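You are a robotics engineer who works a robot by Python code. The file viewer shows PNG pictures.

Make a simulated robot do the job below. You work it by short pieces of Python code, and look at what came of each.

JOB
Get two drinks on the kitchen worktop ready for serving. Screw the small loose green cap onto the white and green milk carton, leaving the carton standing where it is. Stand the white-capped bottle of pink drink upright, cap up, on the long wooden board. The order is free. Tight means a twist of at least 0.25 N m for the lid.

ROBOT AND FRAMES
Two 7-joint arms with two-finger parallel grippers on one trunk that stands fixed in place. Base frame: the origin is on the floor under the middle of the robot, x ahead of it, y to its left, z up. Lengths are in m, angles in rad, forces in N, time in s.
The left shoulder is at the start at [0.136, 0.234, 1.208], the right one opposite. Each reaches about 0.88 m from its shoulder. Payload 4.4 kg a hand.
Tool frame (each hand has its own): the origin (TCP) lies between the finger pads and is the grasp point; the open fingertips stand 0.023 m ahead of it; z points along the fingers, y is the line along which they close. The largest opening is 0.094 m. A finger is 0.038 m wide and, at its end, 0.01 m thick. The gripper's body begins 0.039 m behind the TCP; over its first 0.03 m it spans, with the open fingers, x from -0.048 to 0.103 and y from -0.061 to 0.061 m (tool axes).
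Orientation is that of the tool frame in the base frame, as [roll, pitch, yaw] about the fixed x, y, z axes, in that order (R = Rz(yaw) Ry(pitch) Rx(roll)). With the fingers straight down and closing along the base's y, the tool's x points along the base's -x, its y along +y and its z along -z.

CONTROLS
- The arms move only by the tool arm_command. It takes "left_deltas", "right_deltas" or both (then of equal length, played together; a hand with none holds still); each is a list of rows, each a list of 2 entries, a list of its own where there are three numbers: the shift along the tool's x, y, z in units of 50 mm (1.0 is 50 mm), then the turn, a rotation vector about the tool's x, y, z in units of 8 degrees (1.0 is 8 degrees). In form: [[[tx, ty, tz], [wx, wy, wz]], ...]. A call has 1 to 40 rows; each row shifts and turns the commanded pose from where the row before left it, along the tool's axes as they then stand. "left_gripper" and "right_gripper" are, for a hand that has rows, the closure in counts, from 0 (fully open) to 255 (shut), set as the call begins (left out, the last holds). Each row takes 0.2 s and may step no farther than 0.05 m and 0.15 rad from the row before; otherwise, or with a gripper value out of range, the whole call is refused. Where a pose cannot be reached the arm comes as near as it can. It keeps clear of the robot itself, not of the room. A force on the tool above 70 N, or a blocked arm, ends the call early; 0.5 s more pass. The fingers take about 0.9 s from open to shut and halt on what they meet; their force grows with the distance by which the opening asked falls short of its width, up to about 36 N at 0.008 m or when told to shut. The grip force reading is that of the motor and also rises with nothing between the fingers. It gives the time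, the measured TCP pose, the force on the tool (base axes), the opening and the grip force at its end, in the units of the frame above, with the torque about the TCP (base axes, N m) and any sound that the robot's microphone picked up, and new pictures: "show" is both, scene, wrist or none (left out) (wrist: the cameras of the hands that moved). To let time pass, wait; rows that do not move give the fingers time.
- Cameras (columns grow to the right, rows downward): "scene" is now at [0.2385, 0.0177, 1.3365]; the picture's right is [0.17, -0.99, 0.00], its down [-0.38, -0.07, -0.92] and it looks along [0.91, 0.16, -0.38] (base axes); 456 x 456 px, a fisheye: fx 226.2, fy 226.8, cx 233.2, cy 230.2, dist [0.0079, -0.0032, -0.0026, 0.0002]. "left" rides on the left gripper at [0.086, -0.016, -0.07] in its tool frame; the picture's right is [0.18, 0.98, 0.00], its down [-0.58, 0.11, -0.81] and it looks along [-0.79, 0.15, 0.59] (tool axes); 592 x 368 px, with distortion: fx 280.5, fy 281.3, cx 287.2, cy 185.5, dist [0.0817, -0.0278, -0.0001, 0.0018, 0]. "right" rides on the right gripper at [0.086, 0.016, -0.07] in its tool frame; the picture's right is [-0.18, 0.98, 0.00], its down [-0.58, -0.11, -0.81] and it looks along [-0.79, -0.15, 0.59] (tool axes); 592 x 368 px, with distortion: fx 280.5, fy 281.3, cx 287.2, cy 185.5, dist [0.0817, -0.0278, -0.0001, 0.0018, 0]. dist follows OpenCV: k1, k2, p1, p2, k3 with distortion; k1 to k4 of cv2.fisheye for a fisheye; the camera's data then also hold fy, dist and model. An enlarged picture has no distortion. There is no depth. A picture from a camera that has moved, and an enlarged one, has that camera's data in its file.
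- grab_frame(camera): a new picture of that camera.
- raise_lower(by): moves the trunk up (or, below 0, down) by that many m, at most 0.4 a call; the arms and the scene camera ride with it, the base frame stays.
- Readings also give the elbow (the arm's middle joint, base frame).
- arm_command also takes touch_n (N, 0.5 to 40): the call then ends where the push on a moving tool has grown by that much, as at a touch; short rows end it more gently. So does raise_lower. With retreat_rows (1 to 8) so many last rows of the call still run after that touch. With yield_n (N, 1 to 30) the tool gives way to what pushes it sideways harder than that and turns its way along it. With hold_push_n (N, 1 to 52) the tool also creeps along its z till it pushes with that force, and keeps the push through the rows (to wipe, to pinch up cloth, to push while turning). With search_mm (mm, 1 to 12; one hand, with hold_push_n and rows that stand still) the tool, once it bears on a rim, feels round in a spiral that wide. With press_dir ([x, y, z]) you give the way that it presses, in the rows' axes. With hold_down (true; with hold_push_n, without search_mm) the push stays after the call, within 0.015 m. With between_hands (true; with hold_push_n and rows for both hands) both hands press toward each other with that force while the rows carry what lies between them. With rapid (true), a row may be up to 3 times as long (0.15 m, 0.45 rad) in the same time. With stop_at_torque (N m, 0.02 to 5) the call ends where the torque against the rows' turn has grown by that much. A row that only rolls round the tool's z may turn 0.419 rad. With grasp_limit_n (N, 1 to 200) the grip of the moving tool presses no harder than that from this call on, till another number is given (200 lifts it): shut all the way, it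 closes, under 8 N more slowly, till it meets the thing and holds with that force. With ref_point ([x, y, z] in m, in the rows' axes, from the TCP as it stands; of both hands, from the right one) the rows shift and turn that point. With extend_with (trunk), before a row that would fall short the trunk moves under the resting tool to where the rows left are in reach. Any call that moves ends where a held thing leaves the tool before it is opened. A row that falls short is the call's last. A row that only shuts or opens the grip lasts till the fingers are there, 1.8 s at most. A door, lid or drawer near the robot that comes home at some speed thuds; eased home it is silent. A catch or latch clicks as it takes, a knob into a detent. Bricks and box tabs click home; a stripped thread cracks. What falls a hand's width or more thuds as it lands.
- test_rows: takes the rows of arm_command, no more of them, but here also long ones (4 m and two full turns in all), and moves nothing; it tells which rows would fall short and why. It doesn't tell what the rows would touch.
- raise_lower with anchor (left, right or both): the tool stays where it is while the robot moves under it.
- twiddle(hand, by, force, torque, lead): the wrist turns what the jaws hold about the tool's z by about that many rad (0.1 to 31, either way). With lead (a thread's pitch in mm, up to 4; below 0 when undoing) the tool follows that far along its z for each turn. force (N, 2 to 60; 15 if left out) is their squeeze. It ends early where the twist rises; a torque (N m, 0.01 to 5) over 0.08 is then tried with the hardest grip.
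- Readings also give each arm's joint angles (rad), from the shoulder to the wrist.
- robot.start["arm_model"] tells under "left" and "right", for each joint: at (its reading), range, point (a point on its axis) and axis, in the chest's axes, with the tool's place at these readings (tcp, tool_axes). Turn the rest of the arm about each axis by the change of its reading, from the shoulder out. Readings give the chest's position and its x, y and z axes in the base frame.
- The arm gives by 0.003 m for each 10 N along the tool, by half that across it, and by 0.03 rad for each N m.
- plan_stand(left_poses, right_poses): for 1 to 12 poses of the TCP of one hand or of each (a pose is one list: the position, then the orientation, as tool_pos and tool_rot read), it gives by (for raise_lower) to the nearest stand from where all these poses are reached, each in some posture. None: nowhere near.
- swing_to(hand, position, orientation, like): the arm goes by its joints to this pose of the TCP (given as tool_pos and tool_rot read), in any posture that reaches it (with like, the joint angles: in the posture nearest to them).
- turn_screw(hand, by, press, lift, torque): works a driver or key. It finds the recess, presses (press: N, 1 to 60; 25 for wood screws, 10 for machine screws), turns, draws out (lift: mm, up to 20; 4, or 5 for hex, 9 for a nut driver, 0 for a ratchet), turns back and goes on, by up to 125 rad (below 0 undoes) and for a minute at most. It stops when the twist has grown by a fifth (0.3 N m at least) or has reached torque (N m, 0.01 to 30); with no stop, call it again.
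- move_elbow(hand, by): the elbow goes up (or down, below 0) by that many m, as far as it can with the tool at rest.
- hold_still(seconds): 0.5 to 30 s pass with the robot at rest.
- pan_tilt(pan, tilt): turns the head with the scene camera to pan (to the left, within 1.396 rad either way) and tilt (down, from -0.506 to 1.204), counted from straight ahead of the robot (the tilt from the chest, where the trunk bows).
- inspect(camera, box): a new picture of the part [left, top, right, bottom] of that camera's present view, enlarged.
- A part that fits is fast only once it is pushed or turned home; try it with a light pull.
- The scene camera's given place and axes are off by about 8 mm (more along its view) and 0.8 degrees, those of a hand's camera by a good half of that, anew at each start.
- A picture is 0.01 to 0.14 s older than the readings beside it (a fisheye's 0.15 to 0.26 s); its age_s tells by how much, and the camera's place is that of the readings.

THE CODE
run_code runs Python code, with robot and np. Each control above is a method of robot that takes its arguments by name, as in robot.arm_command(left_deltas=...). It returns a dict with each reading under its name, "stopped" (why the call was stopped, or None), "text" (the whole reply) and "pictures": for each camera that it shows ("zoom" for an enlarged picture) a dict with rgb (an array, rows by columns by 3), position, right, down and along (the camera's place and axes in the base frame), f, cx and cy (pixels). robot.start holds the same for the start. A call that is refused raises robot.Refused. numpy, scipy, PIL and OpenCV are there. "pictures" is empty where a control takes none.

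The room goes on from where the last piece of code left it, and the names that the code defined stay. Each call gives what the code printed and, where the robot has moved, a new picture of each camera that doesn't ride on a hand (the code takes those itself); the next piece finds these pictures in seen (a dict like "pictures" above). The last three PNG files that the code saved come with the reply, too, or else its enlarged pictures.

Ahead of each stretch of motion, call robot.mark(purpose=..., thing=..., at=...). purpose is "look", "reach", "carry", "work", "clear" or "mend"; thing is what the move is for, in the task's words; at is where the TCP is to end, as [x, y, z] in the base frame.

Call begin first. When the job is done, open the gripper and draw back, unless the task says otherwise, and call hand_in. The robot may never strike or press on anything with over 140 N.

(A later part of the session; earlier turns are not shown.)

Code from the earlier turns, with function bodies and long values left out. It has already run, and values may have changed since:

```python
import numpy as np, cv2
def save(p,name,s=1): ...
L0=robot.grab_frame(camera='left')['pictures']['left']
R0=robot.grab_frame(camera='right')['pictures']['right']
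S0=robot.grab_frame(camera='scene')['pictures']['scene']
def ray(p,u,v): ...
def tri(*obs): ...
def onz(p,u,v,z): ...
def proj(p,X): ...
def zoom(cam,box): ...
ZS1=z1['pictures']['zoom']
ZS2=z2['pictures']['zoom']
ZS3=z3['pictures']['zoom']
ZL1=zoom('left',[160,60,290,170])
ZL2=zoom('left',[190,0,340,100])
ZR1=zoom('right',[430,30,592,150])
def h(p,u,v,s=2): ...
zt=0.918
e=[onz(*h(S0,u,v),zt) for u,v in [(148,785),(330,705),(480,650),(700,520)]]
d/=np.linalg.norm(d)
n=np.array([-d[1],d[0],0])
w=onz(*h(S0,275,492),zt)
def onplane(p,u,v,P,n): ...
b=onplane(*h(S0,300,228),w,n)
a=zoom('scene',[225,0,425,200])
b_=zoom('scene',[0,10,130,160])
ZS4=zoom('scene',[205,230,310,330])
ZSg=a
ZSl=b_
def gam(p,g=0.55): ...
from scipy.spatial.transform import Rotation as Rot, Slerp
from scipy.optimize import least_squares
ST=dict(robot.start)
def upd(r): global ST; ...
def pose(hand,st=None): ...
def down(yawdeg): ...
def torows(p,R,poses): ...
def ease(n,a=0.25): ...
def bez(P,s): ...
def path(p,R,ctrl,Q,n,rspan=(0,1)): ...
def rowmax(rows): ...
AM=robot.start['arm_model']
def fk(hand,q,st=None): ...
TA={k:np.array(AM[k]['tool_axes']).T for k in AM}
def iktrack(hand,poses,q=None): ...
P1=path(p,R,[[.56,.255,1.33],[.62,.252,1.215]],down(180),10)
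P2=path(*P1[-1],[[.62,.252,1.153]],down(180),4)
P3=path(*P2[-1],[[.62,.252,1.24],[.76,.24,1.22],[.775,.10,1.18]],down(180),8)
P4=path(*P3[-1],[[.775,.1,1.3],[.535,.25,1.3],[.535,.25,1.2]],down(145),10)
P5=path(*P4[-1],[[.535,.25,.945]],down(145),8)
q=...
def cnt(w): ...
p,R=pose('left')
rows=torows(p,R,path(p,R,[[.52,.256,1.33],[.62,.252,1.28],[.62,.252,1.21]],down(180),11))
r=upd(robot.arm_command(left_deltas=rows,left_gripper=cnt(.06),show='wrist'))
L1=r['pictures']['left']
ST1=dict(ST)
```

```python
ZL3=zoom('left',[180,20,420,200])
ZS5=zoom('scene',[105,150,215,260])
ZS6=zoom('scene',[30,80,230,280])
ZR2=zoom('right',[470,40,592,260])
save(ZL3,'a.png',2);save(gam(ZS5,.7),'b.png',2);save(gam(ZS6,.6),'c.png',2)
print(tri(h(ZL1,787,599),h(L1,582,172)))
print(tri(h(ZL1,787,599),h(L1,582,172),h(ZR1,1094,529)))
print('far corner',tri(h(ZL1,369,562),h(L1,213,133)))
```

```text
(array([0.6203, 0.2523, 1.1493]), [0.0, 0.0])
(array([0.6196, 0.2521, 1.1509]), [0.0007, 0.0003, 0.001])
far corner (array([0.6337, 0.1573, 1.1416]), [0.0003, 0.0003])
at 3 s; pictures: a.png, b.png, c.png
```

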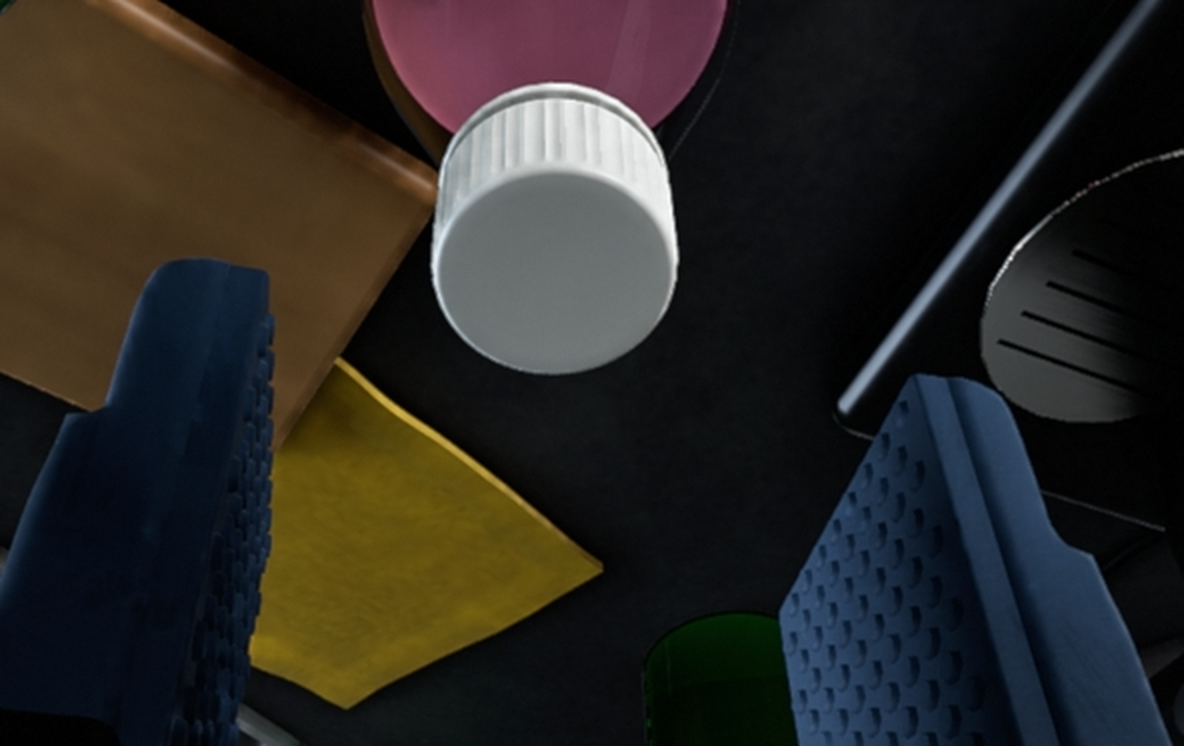

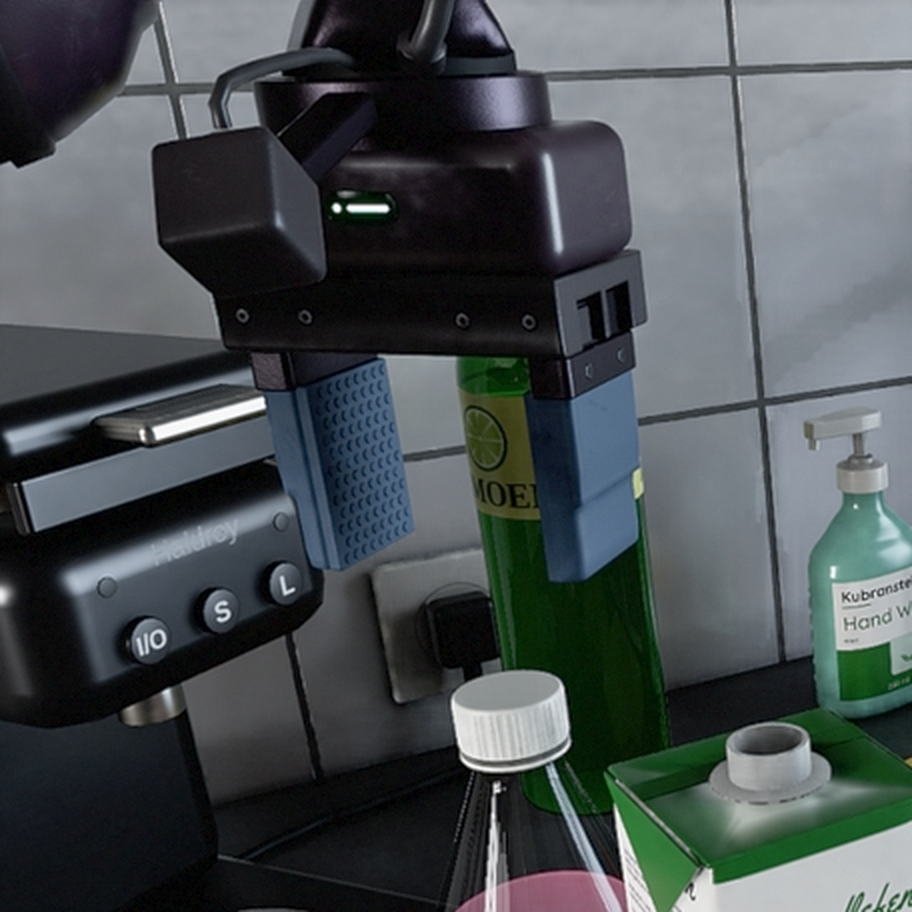

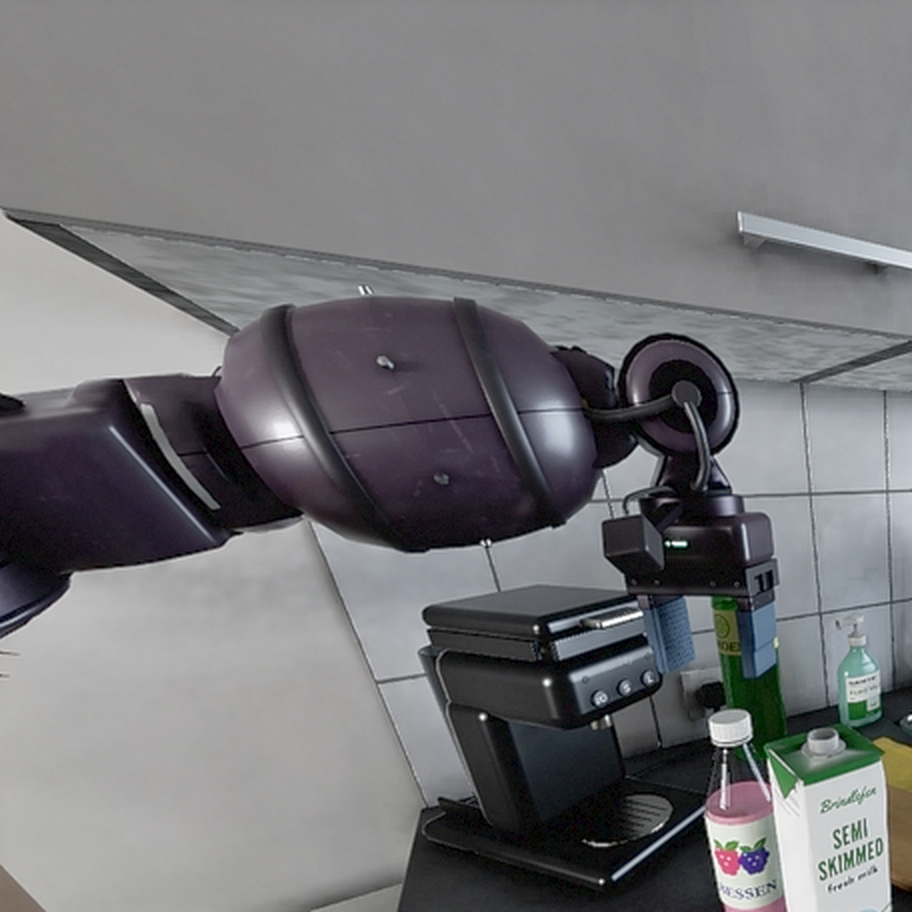

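```python
ST0=dict(robot.start)
def tw(hand,st,v):
    p,R=pose(hand,st);return p+R.apply(v)
def p2(p,X): return ((proj(p,X)+.5)*2-.5).round(1)
for nm,P,st,hand in (('ZL3',ZL3,ST1,'left'),('L0',L0,ST0,'left'),('ZS5',ZS5,ST1,'left'),('ZSl',ZSl,ST0,'left'),('R0',R0,ST0,'right'),('ZSg',ZSg,ST0,'right')):
    w=st[hand+'_width']/2
    print(nm,[(sx,sy,p2(P,tw(hand,st,[.019*sx,w*sy,.023]))[0].tolist()) for sy in(-1,1) for sx in (1,-1)])
for P,st,hand in ((L0,ST0,'left'),(L1,ST1,'left'),(ZL3,ST1,'left'),(R0,ST0,'right')):
    p,R=pose(hand,st);print(R.inv().apply(P['position']-p).round(4),R.inv().apply(P['along']).round(4),R.inv().apply(P['right']).round(4))
```

```text
ZL3 [(1, -1, [256.7, 266.2]), (-1, -1, [258.5, 552.2]), (1, 1, [894.0, 367.1]), (-1, 1, [762.9, 614.4])]
L0 [(1, -1, [341.0, 152.7]), (-1, -1, [366.0, 297.4]), (1, 1, [819.2, 229.2]), (-1, 1, [740.1, 344.0])]
ZS5 [(1, -1, [524.2, 623.5]), (-1, -1, [585.8, 577.7]), (1, 1, [319.7, 610.0]), (-1, 1, [395.3, 566.2])]
ZSl [(1, -1, [419.5, 757.6]), (-1, -1, [579.4, 783.0]), (1, 1, [164.2, 769.6]), (-1, 1, [360.1, 790.6])]
R0 [(1, -1, [333.6, 233.0]), (-1, -1, [412.3, 348.3]), (1, 1, [818.5, 154.2]), (-1, 1, [791.0, 300.9])]
ZSg [(1, -1, [264.7, 822.7]), (-1, -1, [239.5, 806.3]), (1, 1, [58.4, 815.0]), (-1, 1, [64.8, 800.8])]
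[ 0.0863 -0.0165 -0.0698] [-0.7944  0.1485  0.589 ] [1.843e-01 9.829e-01 8.000e-04]
[ 0.0862 -0.0169 -0.0693] [-0.7944  0.148   0.589 ] [0.1839 0.9829 0.0011]
[ 0.0862 -0.0169 -0.0693] [-0.7944  0.148   0.589 ] [0.1839 0.9829 0.0011]
[ 0.0855  0.0153 -0.0683] [-0.7926 -0.1476  0.5917] [-0.1844  0.9829 -0.0019]
at 3 s; pictures: none, as the robot has not moved
```

```python
CAL={'left':np.zeros(6),'right':np.zeros(6),'scene':np.zeros(6)}
def tag(cam,*ps):
    for p in ps: p['cam']=cam
tag('left',L0,L1,ZL1,ZL2,ZL3);tag('right',R0,ZR1,ZR2);tag('scene',S0,ZS1,ZS2,ZS3,ZS4,ZS5,ZS6,ZSl,ZSg)
def zoom(cam,box):
    z=robot.inspect(camera=cam,box=[int(b) for b in box])['pictures']['zoom'];z['cam']=cam;return z
def cor(p,c=None):
    c=CAL[p['cam']] if c is None else c
    B=np.array([p['right'],p['down'],p['along']]).T
    B2=B@Rot.from_rotvec(c[3:]).as_matrix()
    q=dict(p);q['position']=p['position']+B@c[:3];q['right'],q['down'],q['along']=B2.T;return q
PTS={
'neck':[h(ZL1,341,447),h(ZR1,573,476),(ZS2,291,126.5),h(ZS5,768,738.5)],
'bcap':[h(ZL1,787,599),h(ZR1,1094,529),(ZS2,117.5,94.5),h(ZL3,555,270),h(ZS5,508,690)],
'gcap':[h(ZL2,590,146),(ZS3,142,298)],
'cN':[h(ZL1,340,226),h(ZR1,652,165),(ZS2,250,209)],
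'cL':[h(ZL1,576,438),h(ZR1,864,381),(ZS2,185,146)],
'cF':[h(ZL1,369,562),(ZS2,329,105),h(L1,213,133)],
'cB':[h(ZL2,188,106),(ZS3,321,315)],
'b1':[h(L0,243,103),h(R0,624,122),h(ZS4,607,757)],
'b2':[h(L0,217,208),h(R0,583,251),h(ZS4,765,486)],
'tamper':[h(ZL2,997,350),(ZS1,89,253)],
'cl1':[h(ZL1,952,716),h(ZL3,603,569)],
'cl2':[h(L0,478,375),h(ZL3,347,709),h(ZS4,124,115)],
'cl3':[h(ZL1,385,691),h(R0,741,330),h(ZS4,347,231)],
'flap':[h(ZL1,492,237),(ZS2,222,247)],
'sink':[h(R0,621,293),h(L1,131,191),h(ZS4,660,372)],
}
FING=[(h(ZL3,268,271),'left',ST1,1,-1),(h(ZL3,913,375),'left',ST1,1,1),(h(ZL3,779,613),'left',ST1,-1,1),
(h(ZL1,247,128),'left',ST0,1,-1),(h(L0,372,295),'left',ST0,-1,-1),(h(L0,832,234),'left',ST0,1,1),(h(L0,751,340),'left',ST0,-1,1),
(h(ZS5,341,571),'left',ST1,1,1),(h(ZS5,414,533),'left',ST1,-1,1),(h(ZS5,549,581),'left',ST1,1,-1),
(h(ZSl,374,779),'left',ST0,-1,1),(h(ZSl,187,760),'left',ST0,1,1),(h(ZSl,435,740),'left',ST0,1,-1),
(h(R0,351,258),'right',ST0,1,-1),(h(R0,421,360),'right',ST0,-1,-1),(h(R0,836,181),'right',ST0,1,1),(h(R0,805,313),'right',ST0,-1,1),
(h(ZSg,271,803),'right',ST0,1,-1),(h(ZSg,246,786),'right',ST0,-1,-1),(h(ZSg,63,797),'right',ST0,1,1)]
EXTRA=[]
def nat(p): return p['f']/(226 if p['cam']=='scene' else 280)
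def BA(verbose=True):
    global CAL,X,FG
    names=list(PTS);cams=list(CAL)
    x0=np.r_[np.concatenate([CAL[c] for c in cams]),0,0,0,np.concatenate([tri(*PTS[n])[0] for n in names])]
    def f(x,rep=False):
        C={c:x[6*i:6*i+6] for i,c in enumerate(cams)};g=x[18:21];res=[]
        for c in cams:
            s=1 if c=='scene' else .55
            res+=list(C[c][:3]/(np.array([.005,.005,.008])*s))+list(C[c][3:]/(np.radians(.6)*s))
        res+=list(g/.001)
        XX={n:x[21+3*i:24+3*i] for i,n in enumerate(names)}
        for n in names:
            for p,u,v in PTS[n]:
                e=proj(cor(p,C[p['cam']]),XX[n])[0]-[u,v];sg=(0.5+0.15*nat(p))*(2 if n in('b1','b2','sink') else 1);res+=list(e/sg)
                if rep and np.abs(e/sg).max()>2: print(' ',n,p['cam'],e.round(1))
        for (p,u,v),hand,st,sx,sy in FING:
            Xf=tw(hand,st,[(.019+g[0])*sx,(st[hand+'_width']/2+g[1])*sy,.023+g[2]])
            e=proj(cor(p,C[p['cam']]),Xf)[0]-[u,v];sg=0.5+p['f']*.0005/np.linalg.norm(Xf-p['position']);res+=list(e/sg)
            if rep and np.abs(e/sg).max()>2: print('  F',hand,p['cam'],sx,sy,e.round(1))
        for fn in EXTRA: res+=list(fn(XX,C))
        return np.array(res)
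    s=least_squares(f,x0,loss='soft_l1',x_scale=.001);f(s.x,verbose)
    CAL={c:s.x[6*i:6*i+6] for i,c in enumerate(cams)};FG=s.x[18:21]
    X={n:s.x[21+3*i:24+3*i] for i,n in enumerate(names)}
    sd=np.sqrt(np.diag(np.linalg.inv(s.jac.T@s.jac)))
    if verbose:
        print('rms',np.sqrt(np.mean(s.fun**2)),'FG',FG.round(4))
        for c in cams: print(c,(CAL[c][:3]*1000).round(1),np.degrees(CAL[c][3:]).round(2))
        for i,n in enumerate(names): print(n,X[n].round(4),(sd[21+3*i:24+3*i]*1000).round(1))
BA()
```

```text
F left scene 1 1 [0.1 3.3]
  F left scene 1 -1 [-0.9  3.8]
rms 0.6673170991549394 FG [-0.0005  0.0005 -0.0003]
left [-2.   0.5 -0.3] [ 0.18  0.17 -0.06]
right [-1.6 -4.5 -1.2] [-0.47 -0.58 -0.07]
scene [-0.9  6.3 -1.3] [-0.56 -0.55  0.56]
neck [0.5873 0.1564 1.1532] [0.9 0.5 1.4]
bcap [0.6242 0.2514 1.1445] [0.8 0.4 1.5]
gcap [0.5284 0.2474 0.9306] [1.4 1.1 2.9]
cN [0.5428 0.1571 1.1401] [0.8 0.5 1.5]
cL [0.5873 0.2026 1.1409] [0.9 0.6 1.5]
cF [0.6338 0.1559 1.1413] [0.8 0.5 1.4]
cB [0.5413 0.1559 0.9213] [1.5 0.9 3. ]
b1 [ 0.638  -0.0117  0.9315] [4.1 1.7 5.2]
b2 [ 0.7633 -0.0672  0.9392] [6.  2.2 5.7]
tamper [0.5415 0.3453 0.9613] [1.8 1.5 3.3]
cl1 [0.9233 0.3355 0.9177] [10.5  2.6  9.7]
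cl2 [1.0427 0.2287 0.9263] [7.3 1.  5.3]
cl3 [0.9399 0.0997 0.9264] [5.  1.  4.3]
flap [0.5634 0.1805 1.1092] [1.1 0.6 1.6]
sink [ 0.8544 -0.0366  0.9213] [3.7 2.2 3.9]
at 3 s; pictures: none, as the robot has not moved
```

```python
def brief(r,hands=('left',)):
    print('t',r['t'],'stopped',r['stopped'])
    for hd in hands: print(hd,r[hd+'_tool_pos'],r[hd+'_tool_rot'],'F',r[hd+'_force'],'T',r[hd+'_torque'],'w',r[hd+'_width'],'g',r[hd+'_gripper_force'],'q',r[hd+'_joint angles'])
    for l in r['text'].split('\n'):
        if not l.startswith(('left_','right_','t:','chest','head','trunk')): print('  |',l)
Z=[[0,0,0],[0,0,0]]
robot.mark(purpose='reach',thing='white-capped bottle of pink drink',at=[0.624,0.2514,1.148])
p,R=pose('left')
rows=torows(p,R,path(p,R,[[.6243,.2517,1.19],[.6243,.2517,1.148]],down(180),5))
r=upd(robot.arm_command(left_deltas=rows,show='wrist'));brief(r)
L2=r['pictures']['left'];tag('left',L2);ST2=dict(ST)
r=upd(robot.arm_command(left_deltas=[Z],left_gripper=255,show='wrist'));brief(r)
L3=r['pictures']['left'];tag('left',L3);ST3=dict(ST)
ZS7=zoom('scene',[120,200,210,290])
save(L2,'a.png',2);save(L3,'b.png',2);save(gam(ZS7,.7),'c.png',2)
```

```text
t 4.0 stopped None
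left [0.6267, 0.2515, 1.1479] [3.141, -0.002, -3.14] F [0.5, -0.6, 0.3] T [-0.01, 0.0, 0.0] w 0.0602 g 0.0 q [1.836, 1.302, -1.335, 1.791, -1.309, 1.595, -2.243]
  | left joints allow a turn about the tool's z of: [0.698, -5.236]
t 5.4 stopped None
left [0.6269, 0.2515, 1.1478] [3.141, -0.002, -3.14] F [-0.1, -0.2, 0.5] T [0.03, 0.01, 0.02] w 0.0314 g 36.3 q [1.836, 1.302, -1.335, 1.791, -1.309, 1.595, -2.243]
  | left joints allow a turn about the tool's z of: [0.698, -5.236]
at 5 s; pictures: scene, a.png, b.png, c.png
```

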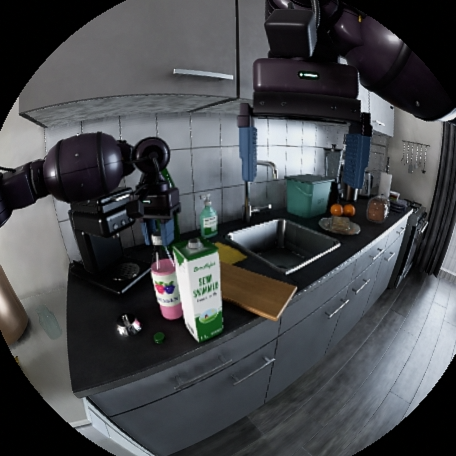

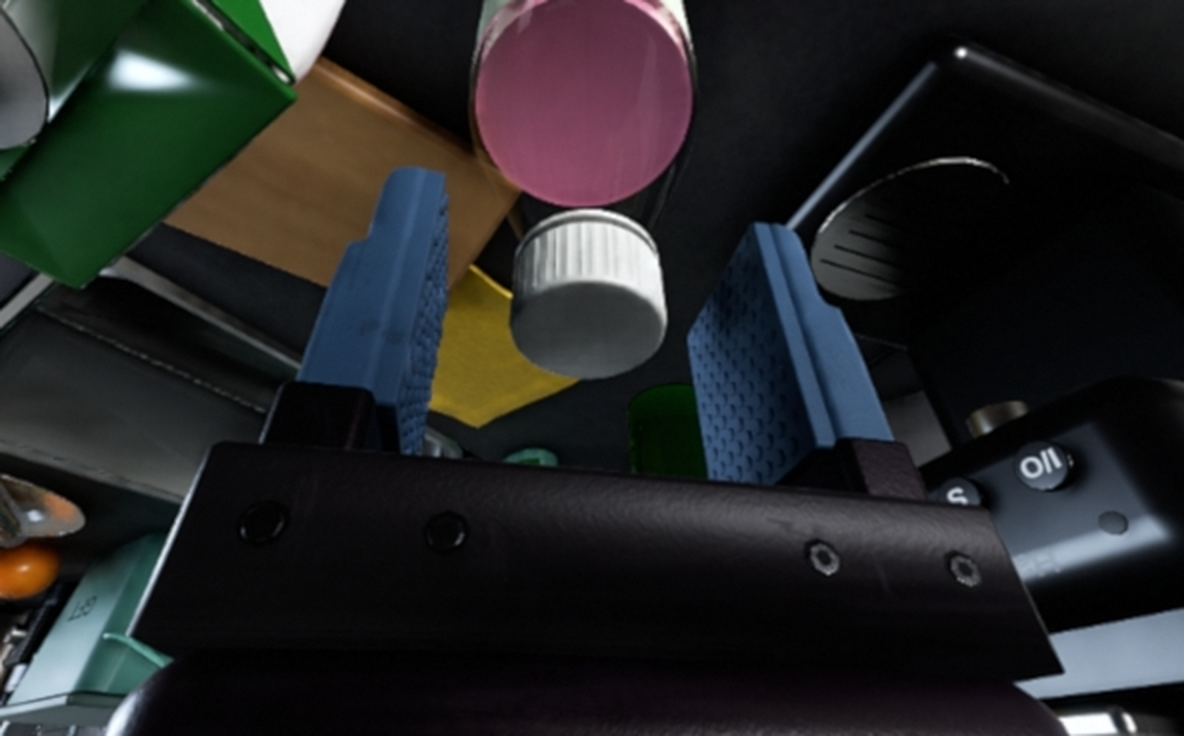

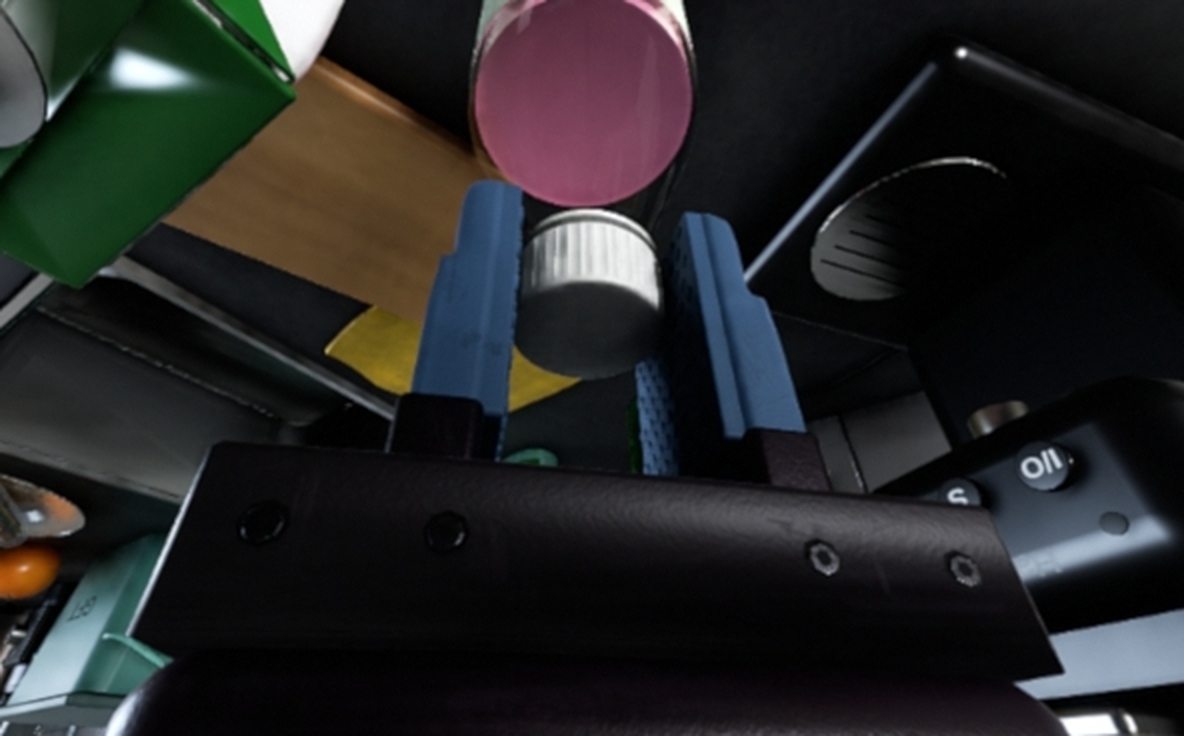

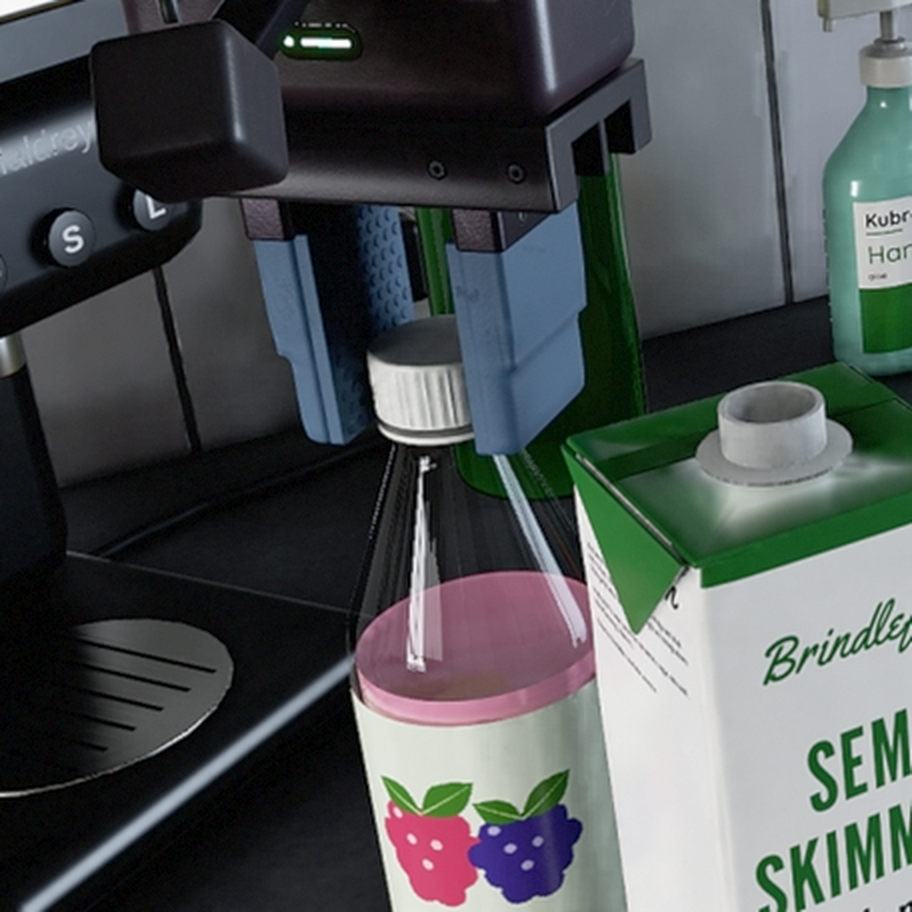

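```python
PTS['bcap'].append(h(L2,588,328));PTS['cL'].append(h(L2,297,98));PTS['cF'].append(h(L2,81,289));PTS['cl2'].append(h(L2,477,428));PTS['cl3'].append(h(L3,326,352))
PTS['neck'].append(h(ZS7,771,400.5))
FING+= [(h(L3,521,188),'left',ST3,1,-1),(h(L3,684,212),'left',ST3,1,1),(h(ZS7,343,444),'left',ST3,1,1),(h(ZS7,479,452),'left',ST3,1,-1)]
BA()
bc=[onz(cor(o[0]),o[1],o[2],.935) for o in (h(L0,243,103),h(L0,217,208),h(ZL1,590,632))];print(np.round(bc,3),(bc[0]+bc[2])/2)
tgt=np.array([.770,.108,1.175])
robot.mark(purpose='carry',thing='white-capped bottle of pink drink',at=[.770,.108,1.163])
p,R=pose('left')
PP=path(p,R,[p+[0,0,.07],p+[0.0,0.005,.06],[.77,.25,1.2],[.77,.108,1.215],tgt],down(180),16)
for q,_ in PP: print(q.round(3),round(min(np.linalg.norm((q-X[k])[:2]) for k in ('cF','cL')),3))
rows=torows(p,R,PP);print(rowmax(rows))
r=upd(robot.arm_command(left_deltas=rows,show='wrist'));brief(r)
L4=r['pictures']['left'];tag('left',L4);ST4=dict(ST)
R4=robot.grab_frame(camera='right')['pictures']['right'];tag('right',R4)
ZS8=zoom('scene',[170,190,310,330])
save(L4,'a.png',2);save(R4,'b.png',2);save(gam(ZS8,.7),'c.png',2)
```

```text
cF left [2.1 2. ]
  F left scene 1 1 [-0.3  4. ]
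  F left scene 1 -1 [-1.   4.4]
  F left scene 1 1 [ 3.2 -0.5]
rms 0.8096814424548944 FG [-0.0004  0.0006 -0.0004]
left [-2.5  0.1 -0.5] [-0.02  0.23  0.17]
right [-1.6 -4.7 -1.5] [-0.61 -0.58 -0.06]
scene [-1.2  6.7 -1.4] [-0.47 -0.5   0.6 ]
neck [0.5879 0.1566 1.1533] [0.8 0.4 1.2]
bcap [0.6243 0.2514 1.1448] [0.7 0.4 1.2]
gcap [0.5306 0.2489 0.9285] [1.3 1.  2.4]
cN [0.5435 0.1575 1.1398] [0.7 0.5 1.3]
cL [0.5883 0.203  1.1409] [0.6 0.3 1.2]
cF [0.6349 0.1563 1.141 ] [0.8 0.5 1.2]
cB [0.5435 0.1569 0.919 ] [1.3 0.8 2.4]
b1 [ 0.6404 -0.0118  0.9293] [4.2 1.7 5.1]
b2 [ 0.7663 -0.0678  0.9372] [5.9 2.1 5.4]
tamper [0.5439 0.3471 0.9597] [1.8 1.3 3.2]
cl1 [0.9251 0.3363 0.9187] [9.9 2.4 9. ]
cl2 [1.0453 0.2289 0.9264] [6.3 0.9 4.3]
cl3 [0.9434 0.0999 0.9254] [3.4 1.  2.9]
flap [0.5645 0.1809 1.1088] [1.1 0.5 1.5]
sink [ 0.8555 -0.0368  0.9207] [3.6 2.  3.6]
[[ 0.635 -0.007  0.935]
 [ 0.767 -0.068  0.935]
 [ 0.881  0.184  0.935]] [0.75798476 0.08848445 0.935     ]
[0.627 0.252 1.151] 0.062
[0.627 0.252 1.159] 0.062
[0.628 0.252 1.173] 0.063
[0.635 0.252 1.191] 0.067
[0.654 0.247 1.201] 0.079
[0.675 0.239 1.204] 0.092
[0.694 0.228 1.205] 0.093
[0.712 0.215 1.205] 0.097
[0.729 0.2   1.204] 0.103
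[0.743 0.182 1.203] 0.111
[0.754 0.163 1.201] 0.119
[0.763 0.142 1.198] 0.129
[0.768 0.124 1.192] 0.137
[0.77  0.112 1.185] 0.142
[0.77  0.108 1.178] 0.143
[0.77  0.108 1.175] 0.143
(np.float64(0.0225), np.float64(0.0))
t 9.0 stopped None
left [0.7668, 0.1079, 1.1765] [3.141, 0.007, 3.141] F [0.5, 1.4, -5.8] T [-0.01, -0.04, -0.03] w 0.0314 g 36.1 q [1.962, 0.737, -1.353, 1.056, -1.368, 1.688, -2.389]
  | left joints allow a turn about the tool's z of: [0.524, -5.76]
at 9 s; pictures: scene, a.png, b.png, c.png
```

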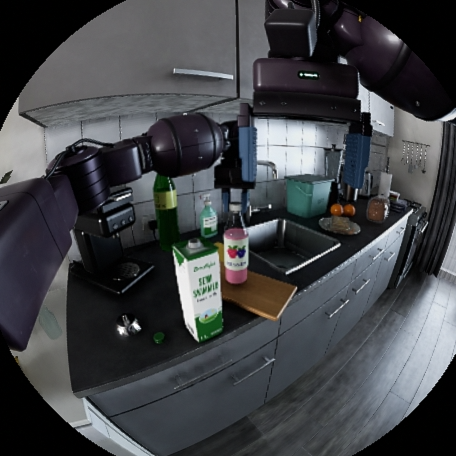

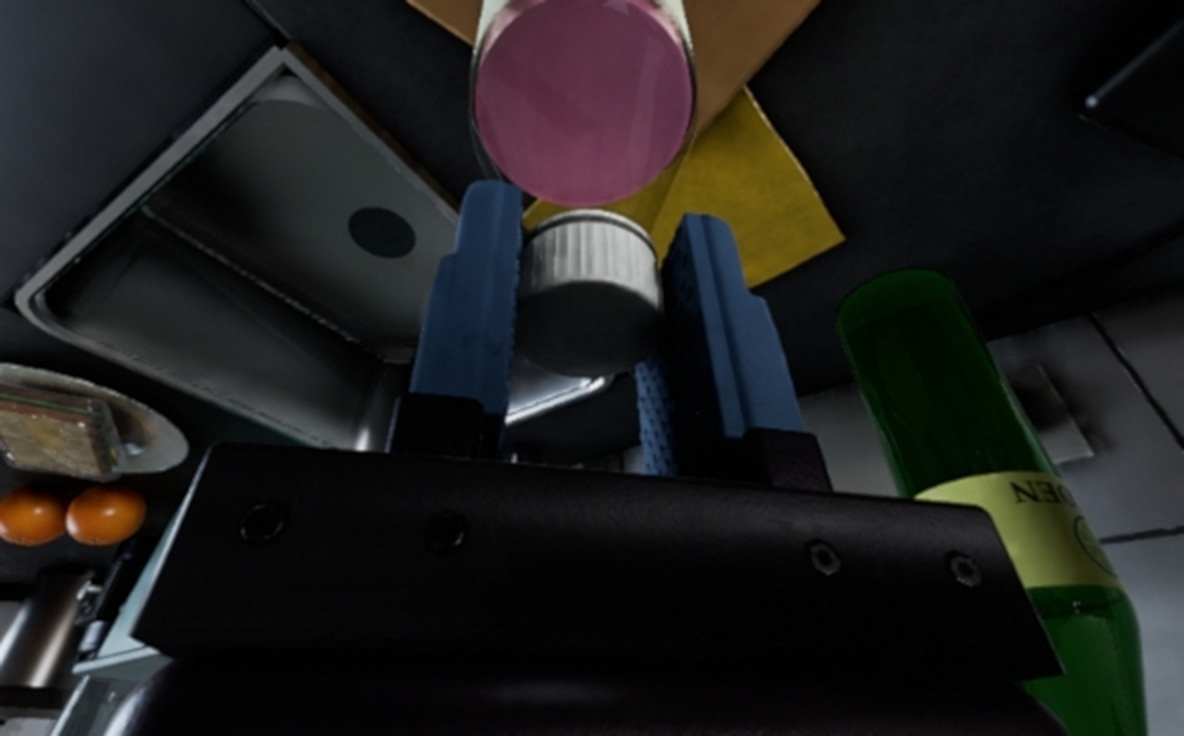

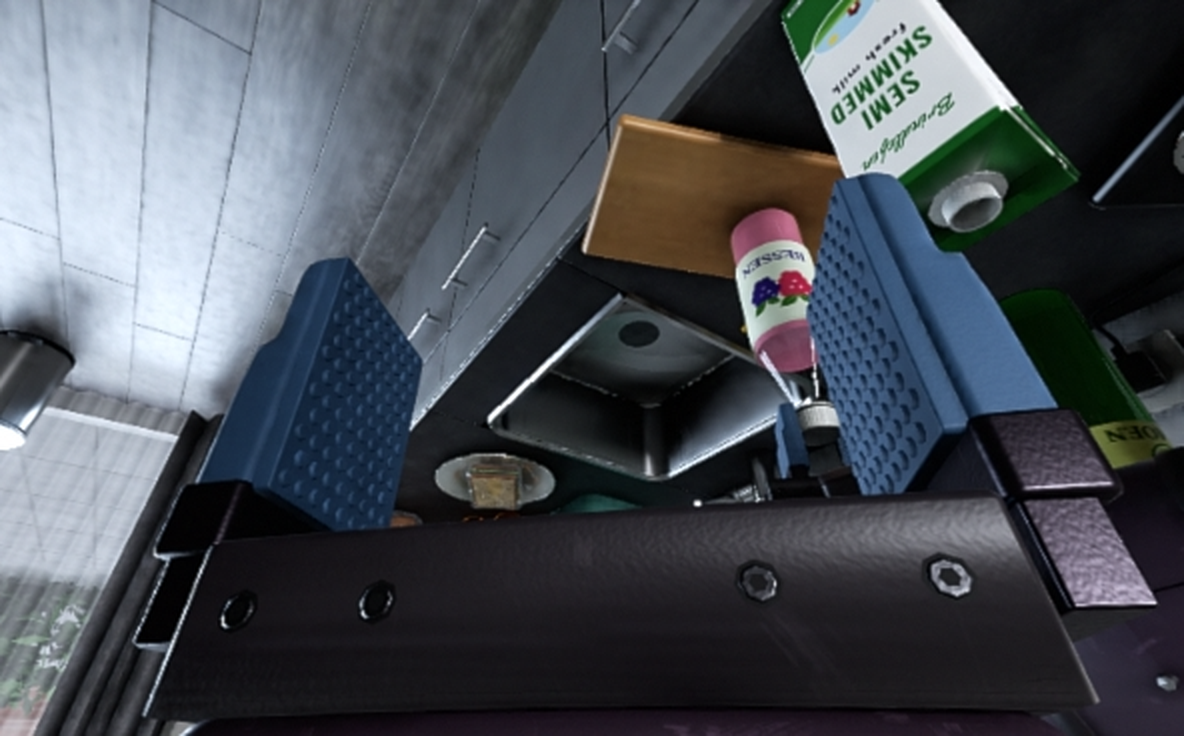

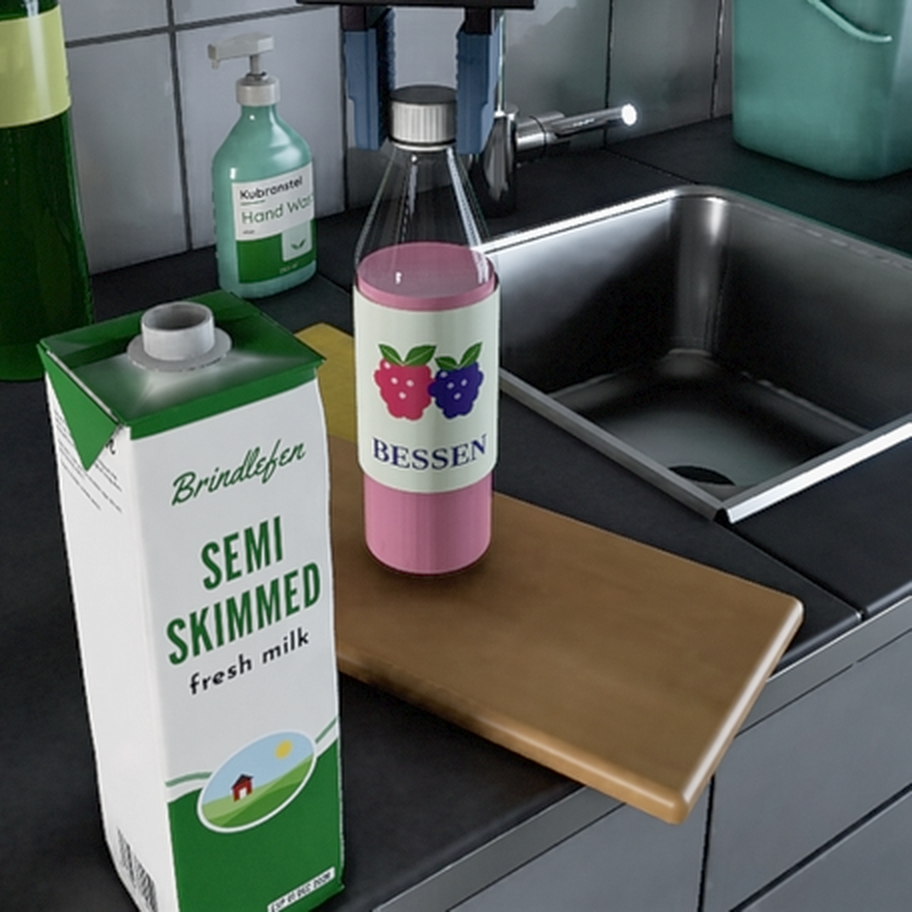

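```python
rows=[[[0,0,.06],[0,0,0]]]*8
r=upd(robot.arm_command(left_deltas=rows,touch_n=4));brief(r)
ZS9=zoom('scene',[170,190,310,330]);save(gam(ZS9,.7),'c.png',2)
```

```text
t 10.6 stopped stopped in row 6 (left hand): the force on the tool changed by as much as was asked; the commanded pose now lies on the row's line, as far along as the tool got
left [0.7678, 0.1092, 1.1665] [3.141, 0.008, 3.141] F [0.7, -0.3, -4.7] T [-0.02, 0.03, 0.01] w 0.0314 g 36.2 q [1.948, 0.738, -1.354, 1.065, -1.375, 1.674, -2.388]
  | left joints allow a turn about the tool's z of: [0.524, -5.411]
  | stopped in row 6 (left hand): the force on the tool changed by as much as was asked; the commanded pose now lies on the row's line, as far along as the tool got
at 11 s; pictures: scene, c.png
```

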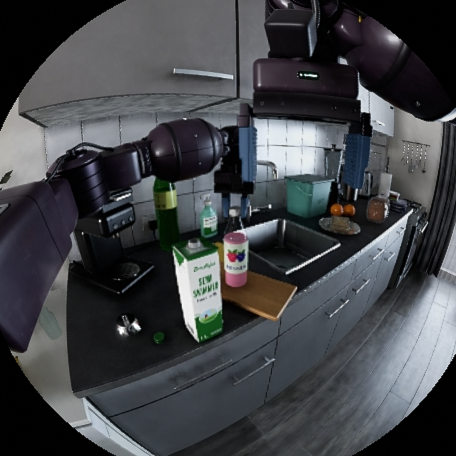

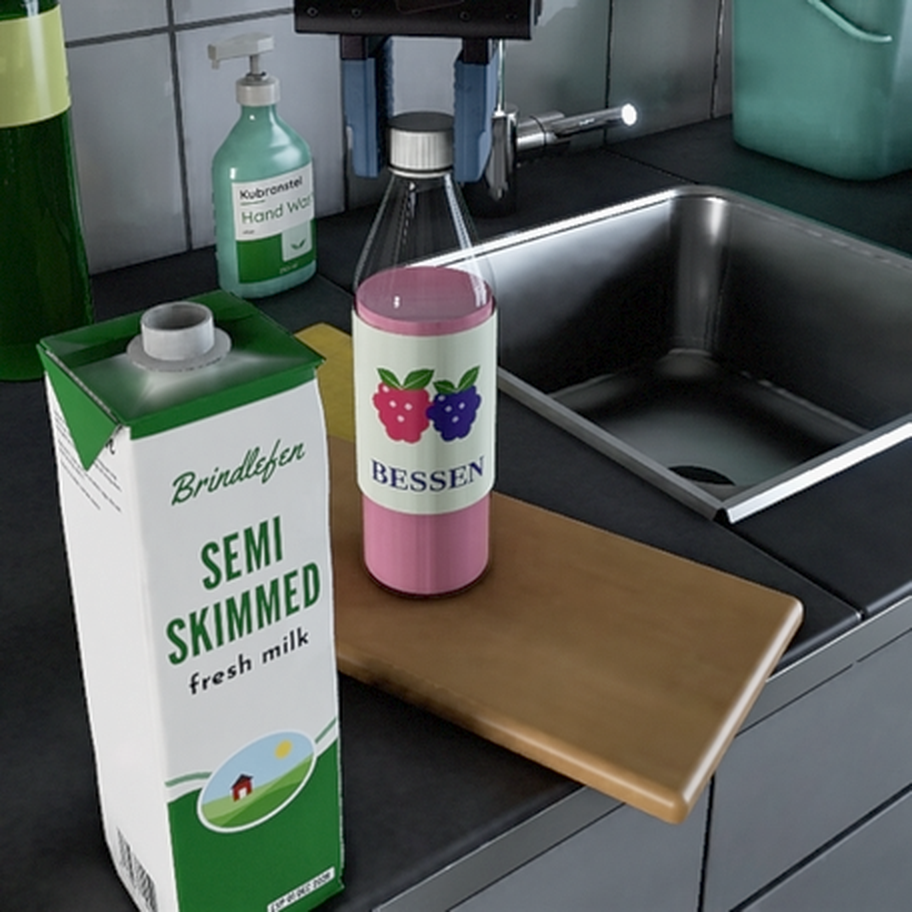

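```python
r=upd(robot.arm_command(left_deltas=[[[0,0,.032],[0,0,0]]]));brief(r)
if r['left_force'][2]>-3:
    robot.mark(purpose='clear',thing='white-capped bottle of pink drink',at=[.768,.109,1.215])
    r=upd(robot.arm_command(left_deltas=[Z],left_gripper=cnt(.056),show='wrist'));brief(r)
    save(r['pictures']['left'],'a.png',2)
Wc=fk('left',ST1['left_joint angles'],ST1)[2][5]
for uv in [(620,397),(740,397),(680,333)]:
    o,d=ray(*h(cor(ZS6),*uv));print(np.linalg.norm(np.cross(Wc-o,d)))
print(p2(cor(ZS6),Wc))
for uv,y in [((556,283),-.05),((641,251),-.05),((632,190),-.05),((545,200),-.05)]:
    pp,RR=pose('left',ST1);q=onplane(*h(cor(ZS5),*uv),tw('left',ST1,[0,y,0]),RR.apply([0,1,0]));print(RR.inv().apply(q-pp).round(3))
ZG=zoom('scene',[140,318,180,358]);save(gam(ZG,.6),'b.png',2)
ZS9=zoom('scene',[170,190,310,330]);save(gam(ZS9,.7),'c.png',2)
```

```text
t 11.2 stopped None
left [0.7679, 0.1073, 1.1658] [3.139, 0.007, 3.141] F [0.5, -0.8, -1.2] T [0.05, 0.02, 0.03] w 0.0314 g 35.9 q [1.946, 0.737, -1.354, 1.059, -1.375, 1.676, -2.389]
  | left joints allow a turn about the tool's z of: [0.524, -5.411]
t 12.4 stopped None
left [0.768, 0.1089, 1.1635] [3.139, 0.005, 3.138] F [0.1, 0.3, -0.6] T [0.03, -0.01, 0.02] w 0.0563 g 0.1 q [1.944, 0.737, -1.354, 1.059, -1.377, 1.674, -2.395]
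  | left joints allow a turn about the tool's z of: [0.524, -5.411]
0.03463476508252086
0.040853070443654535
0.04310862756372768
[[678.8 408.5]]
[ 0.029 -0.05  -0.061]
[-0.022 -0.05  -0.061]
[-0.02  -0.05  -0.077]
[ 0.029 -0.05  -0.08 ]
at 12 s; pictures: scene, a.png, b.png, c.png
```

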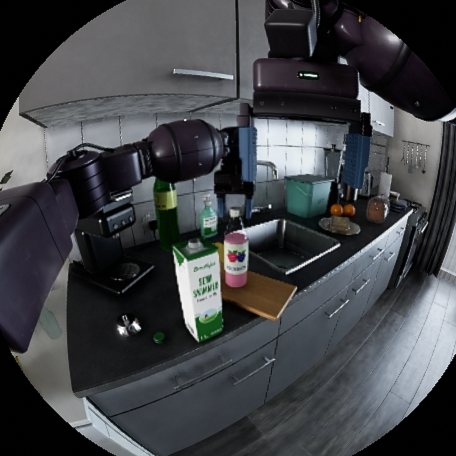

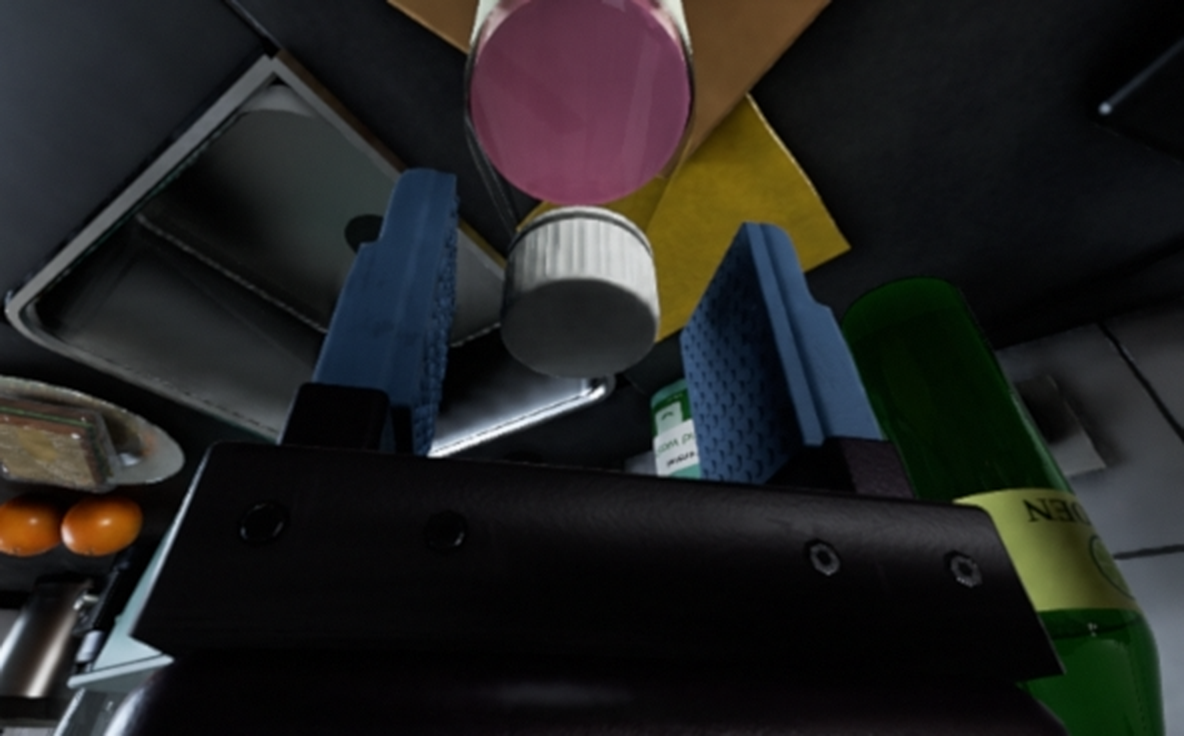

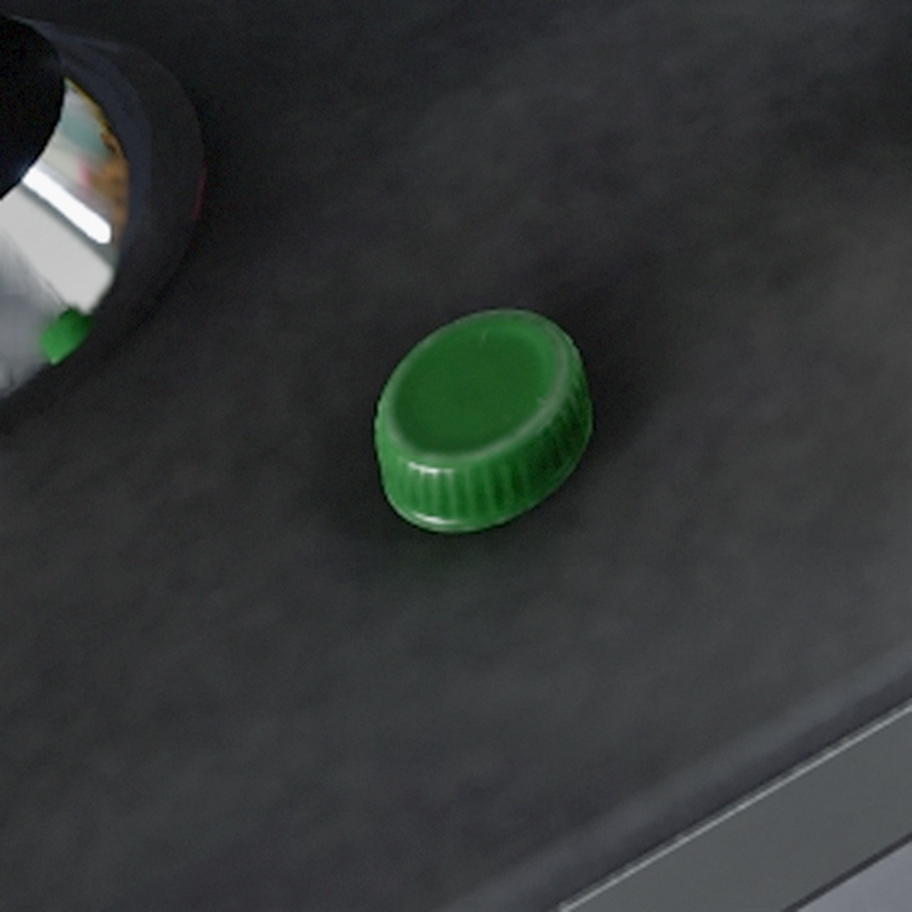

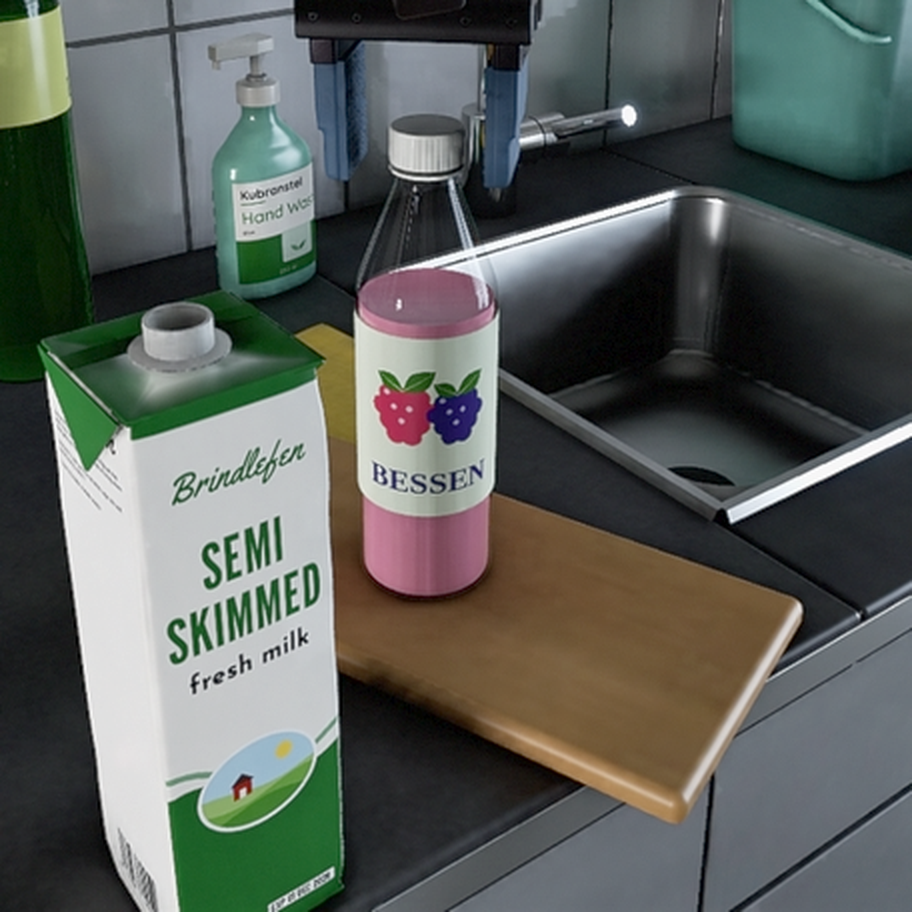

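```python
U=X['cL']-X['cN'];U[2]=0;U/=np.linalg.norm(U);Nn=np.array([-U[1],U[0],0]);CC=(X['cN']+X['cF'])/2;print(U,Nn,CC)
def boxpts(lo,hi,k=5): return np.array(np.meshgrid(*[np.linspace(a,b,k) for a,b in zip(lo,hi)])).reshape(3,-1).T
def handpts(w,s=-1): return np.r_[boxpts([-.019,w/2,-.04],[.019,w/2+.014,.023]),boxpts([-.019,-w/2-.014,-.04],[.019,-w/2,.023]),boxpts([-.032,-.052,-.11],[.032,.052,-.039]),boxpts([.06,s*.016-.02,-.1],[.105,s*.016+.02,-.05]),boxpts([-.04,-.04,-.2],[.04,.04,-.11])]
def clr(p,R,w,s=-1):
    Q=p+R.apply(handpts(w,s));d=Q-CC
    c=np.linalg.norm(np.maximum(np.c_[abs(d@U)-.035,abs(d@Nn)-.036,Q[:,2]-1.154],0),axis=1).min()
    b=np.linalg.norm(np.maximum(np.c_[np.linalg.norm(Q[:,:2]-[.766,.107],axis=1)-np.interp(Q[:,2],[1.08,1.14],[.034,.017]),Q[:,2]-1.162],0),axis=1).min()
    return round(c,3),round(b,3)
G=X['gcap'].copy()
p,R=pose('left')
PA=path(p,R,[p+[0,0,.055]],R,3)
g2=G[:2]+.012*Nn[:2]
PB=path(p,R,[p+[0,0,.13],p+[0,0,.12],[.58,.21,1.24],[*g2,1.24],[*g2,1.22],[*g2,1.12],[*G[:2],.985]],down(224),18,rspan=(.1,.6))
for q,Q in PB: print(q.round(3),round(np.degrees(Q.as_euler('xyz')[2])),clr(q,Q,.056))
rows=torows(p,R,PB);print(rowmax(rows));print(robot.test_rows(left_deltas=rows)['text'])
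o=iktrack('left',PB);print(o[-1][0].round(2),fk('left',o[-1][0])[2].round(3))
```

```text
[0.7014641  0.71270479 0.        ] [-0.71270479  0.7014641   0.        ] [0.58921088 0.15691112 1.14039948]
[0.768 0.109 1.168] 180 (np.float64(0.079), np.float64(0.009))
[0.768 0.109 1.182] 180 (np.float64(0.091), np.float64(0.009))
[0.767 0.109 1.206] 180 (np.float64(0.111), np.float64(0.022))
[0.76  0.113 1.237] -177 (np.float64(0.116), np.float64(0.052))
[0.73  0.13  1.258] -171 (np.float64(0.105), np.float64(0.073))
[0.694 0.151 1.26 ] -164 (np.float64(0.089), np.float64(0.079))
[0.658 0.172 1.255] -158 (np.float64(0.08), np.float64(0.096))
[0.623 0.193 1.247] -151 (np.float64(0.07), np.float64(0.122))
[0.588 0.214 1.235] -145 (np.float64(0.058), np.float64(0.153))
[0.557 0.234 1.216] -138 (np.float64(0.039), np.float64(0.185))
[0.535 0.248 1.183] -136 (np.float64(0.025), np.float64(0.205))
[0.527 0.253 1.142] -136 (np.float64(0.034), np.float64(0.206))
[0.526 0.254 1.1  ] -136 (np.float64(0.025), np.float64(0.202))
[0.527 0.253 1.06 ] -136 (np.float64(0.024), np.float64(0.194))
[0.528 0.251 1.027] -136 (np.float64(0.022), np.float64(0.186))
[0.53  0.25  1.004] -136 (np.float64(0.02), np.float64(0.185))
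[0.53  0.249 0.99 ] -136 (np.float64(0.019), np.float64(0.183))
[0.531 0.249 0.985] -136 (np.float64(0.018), np.float64(0.183))
(np.float64(0.042), np.float64(0.114))
every row is in reach
[ 1.64  1.38 -1.52  2.17 -1.57  1.27 -1.24] [[0.114 0.17  1.178]
 [0.14  0.237 1.194]
 [0.199 0.331 1.213]
 [0.363 0.535 1.25 ]
 [0.436 0.452 1.217]
 [0.531 0.249 1.147]
 [0.531 0.249 1.092]]
at 12 s; pictures: scene
```

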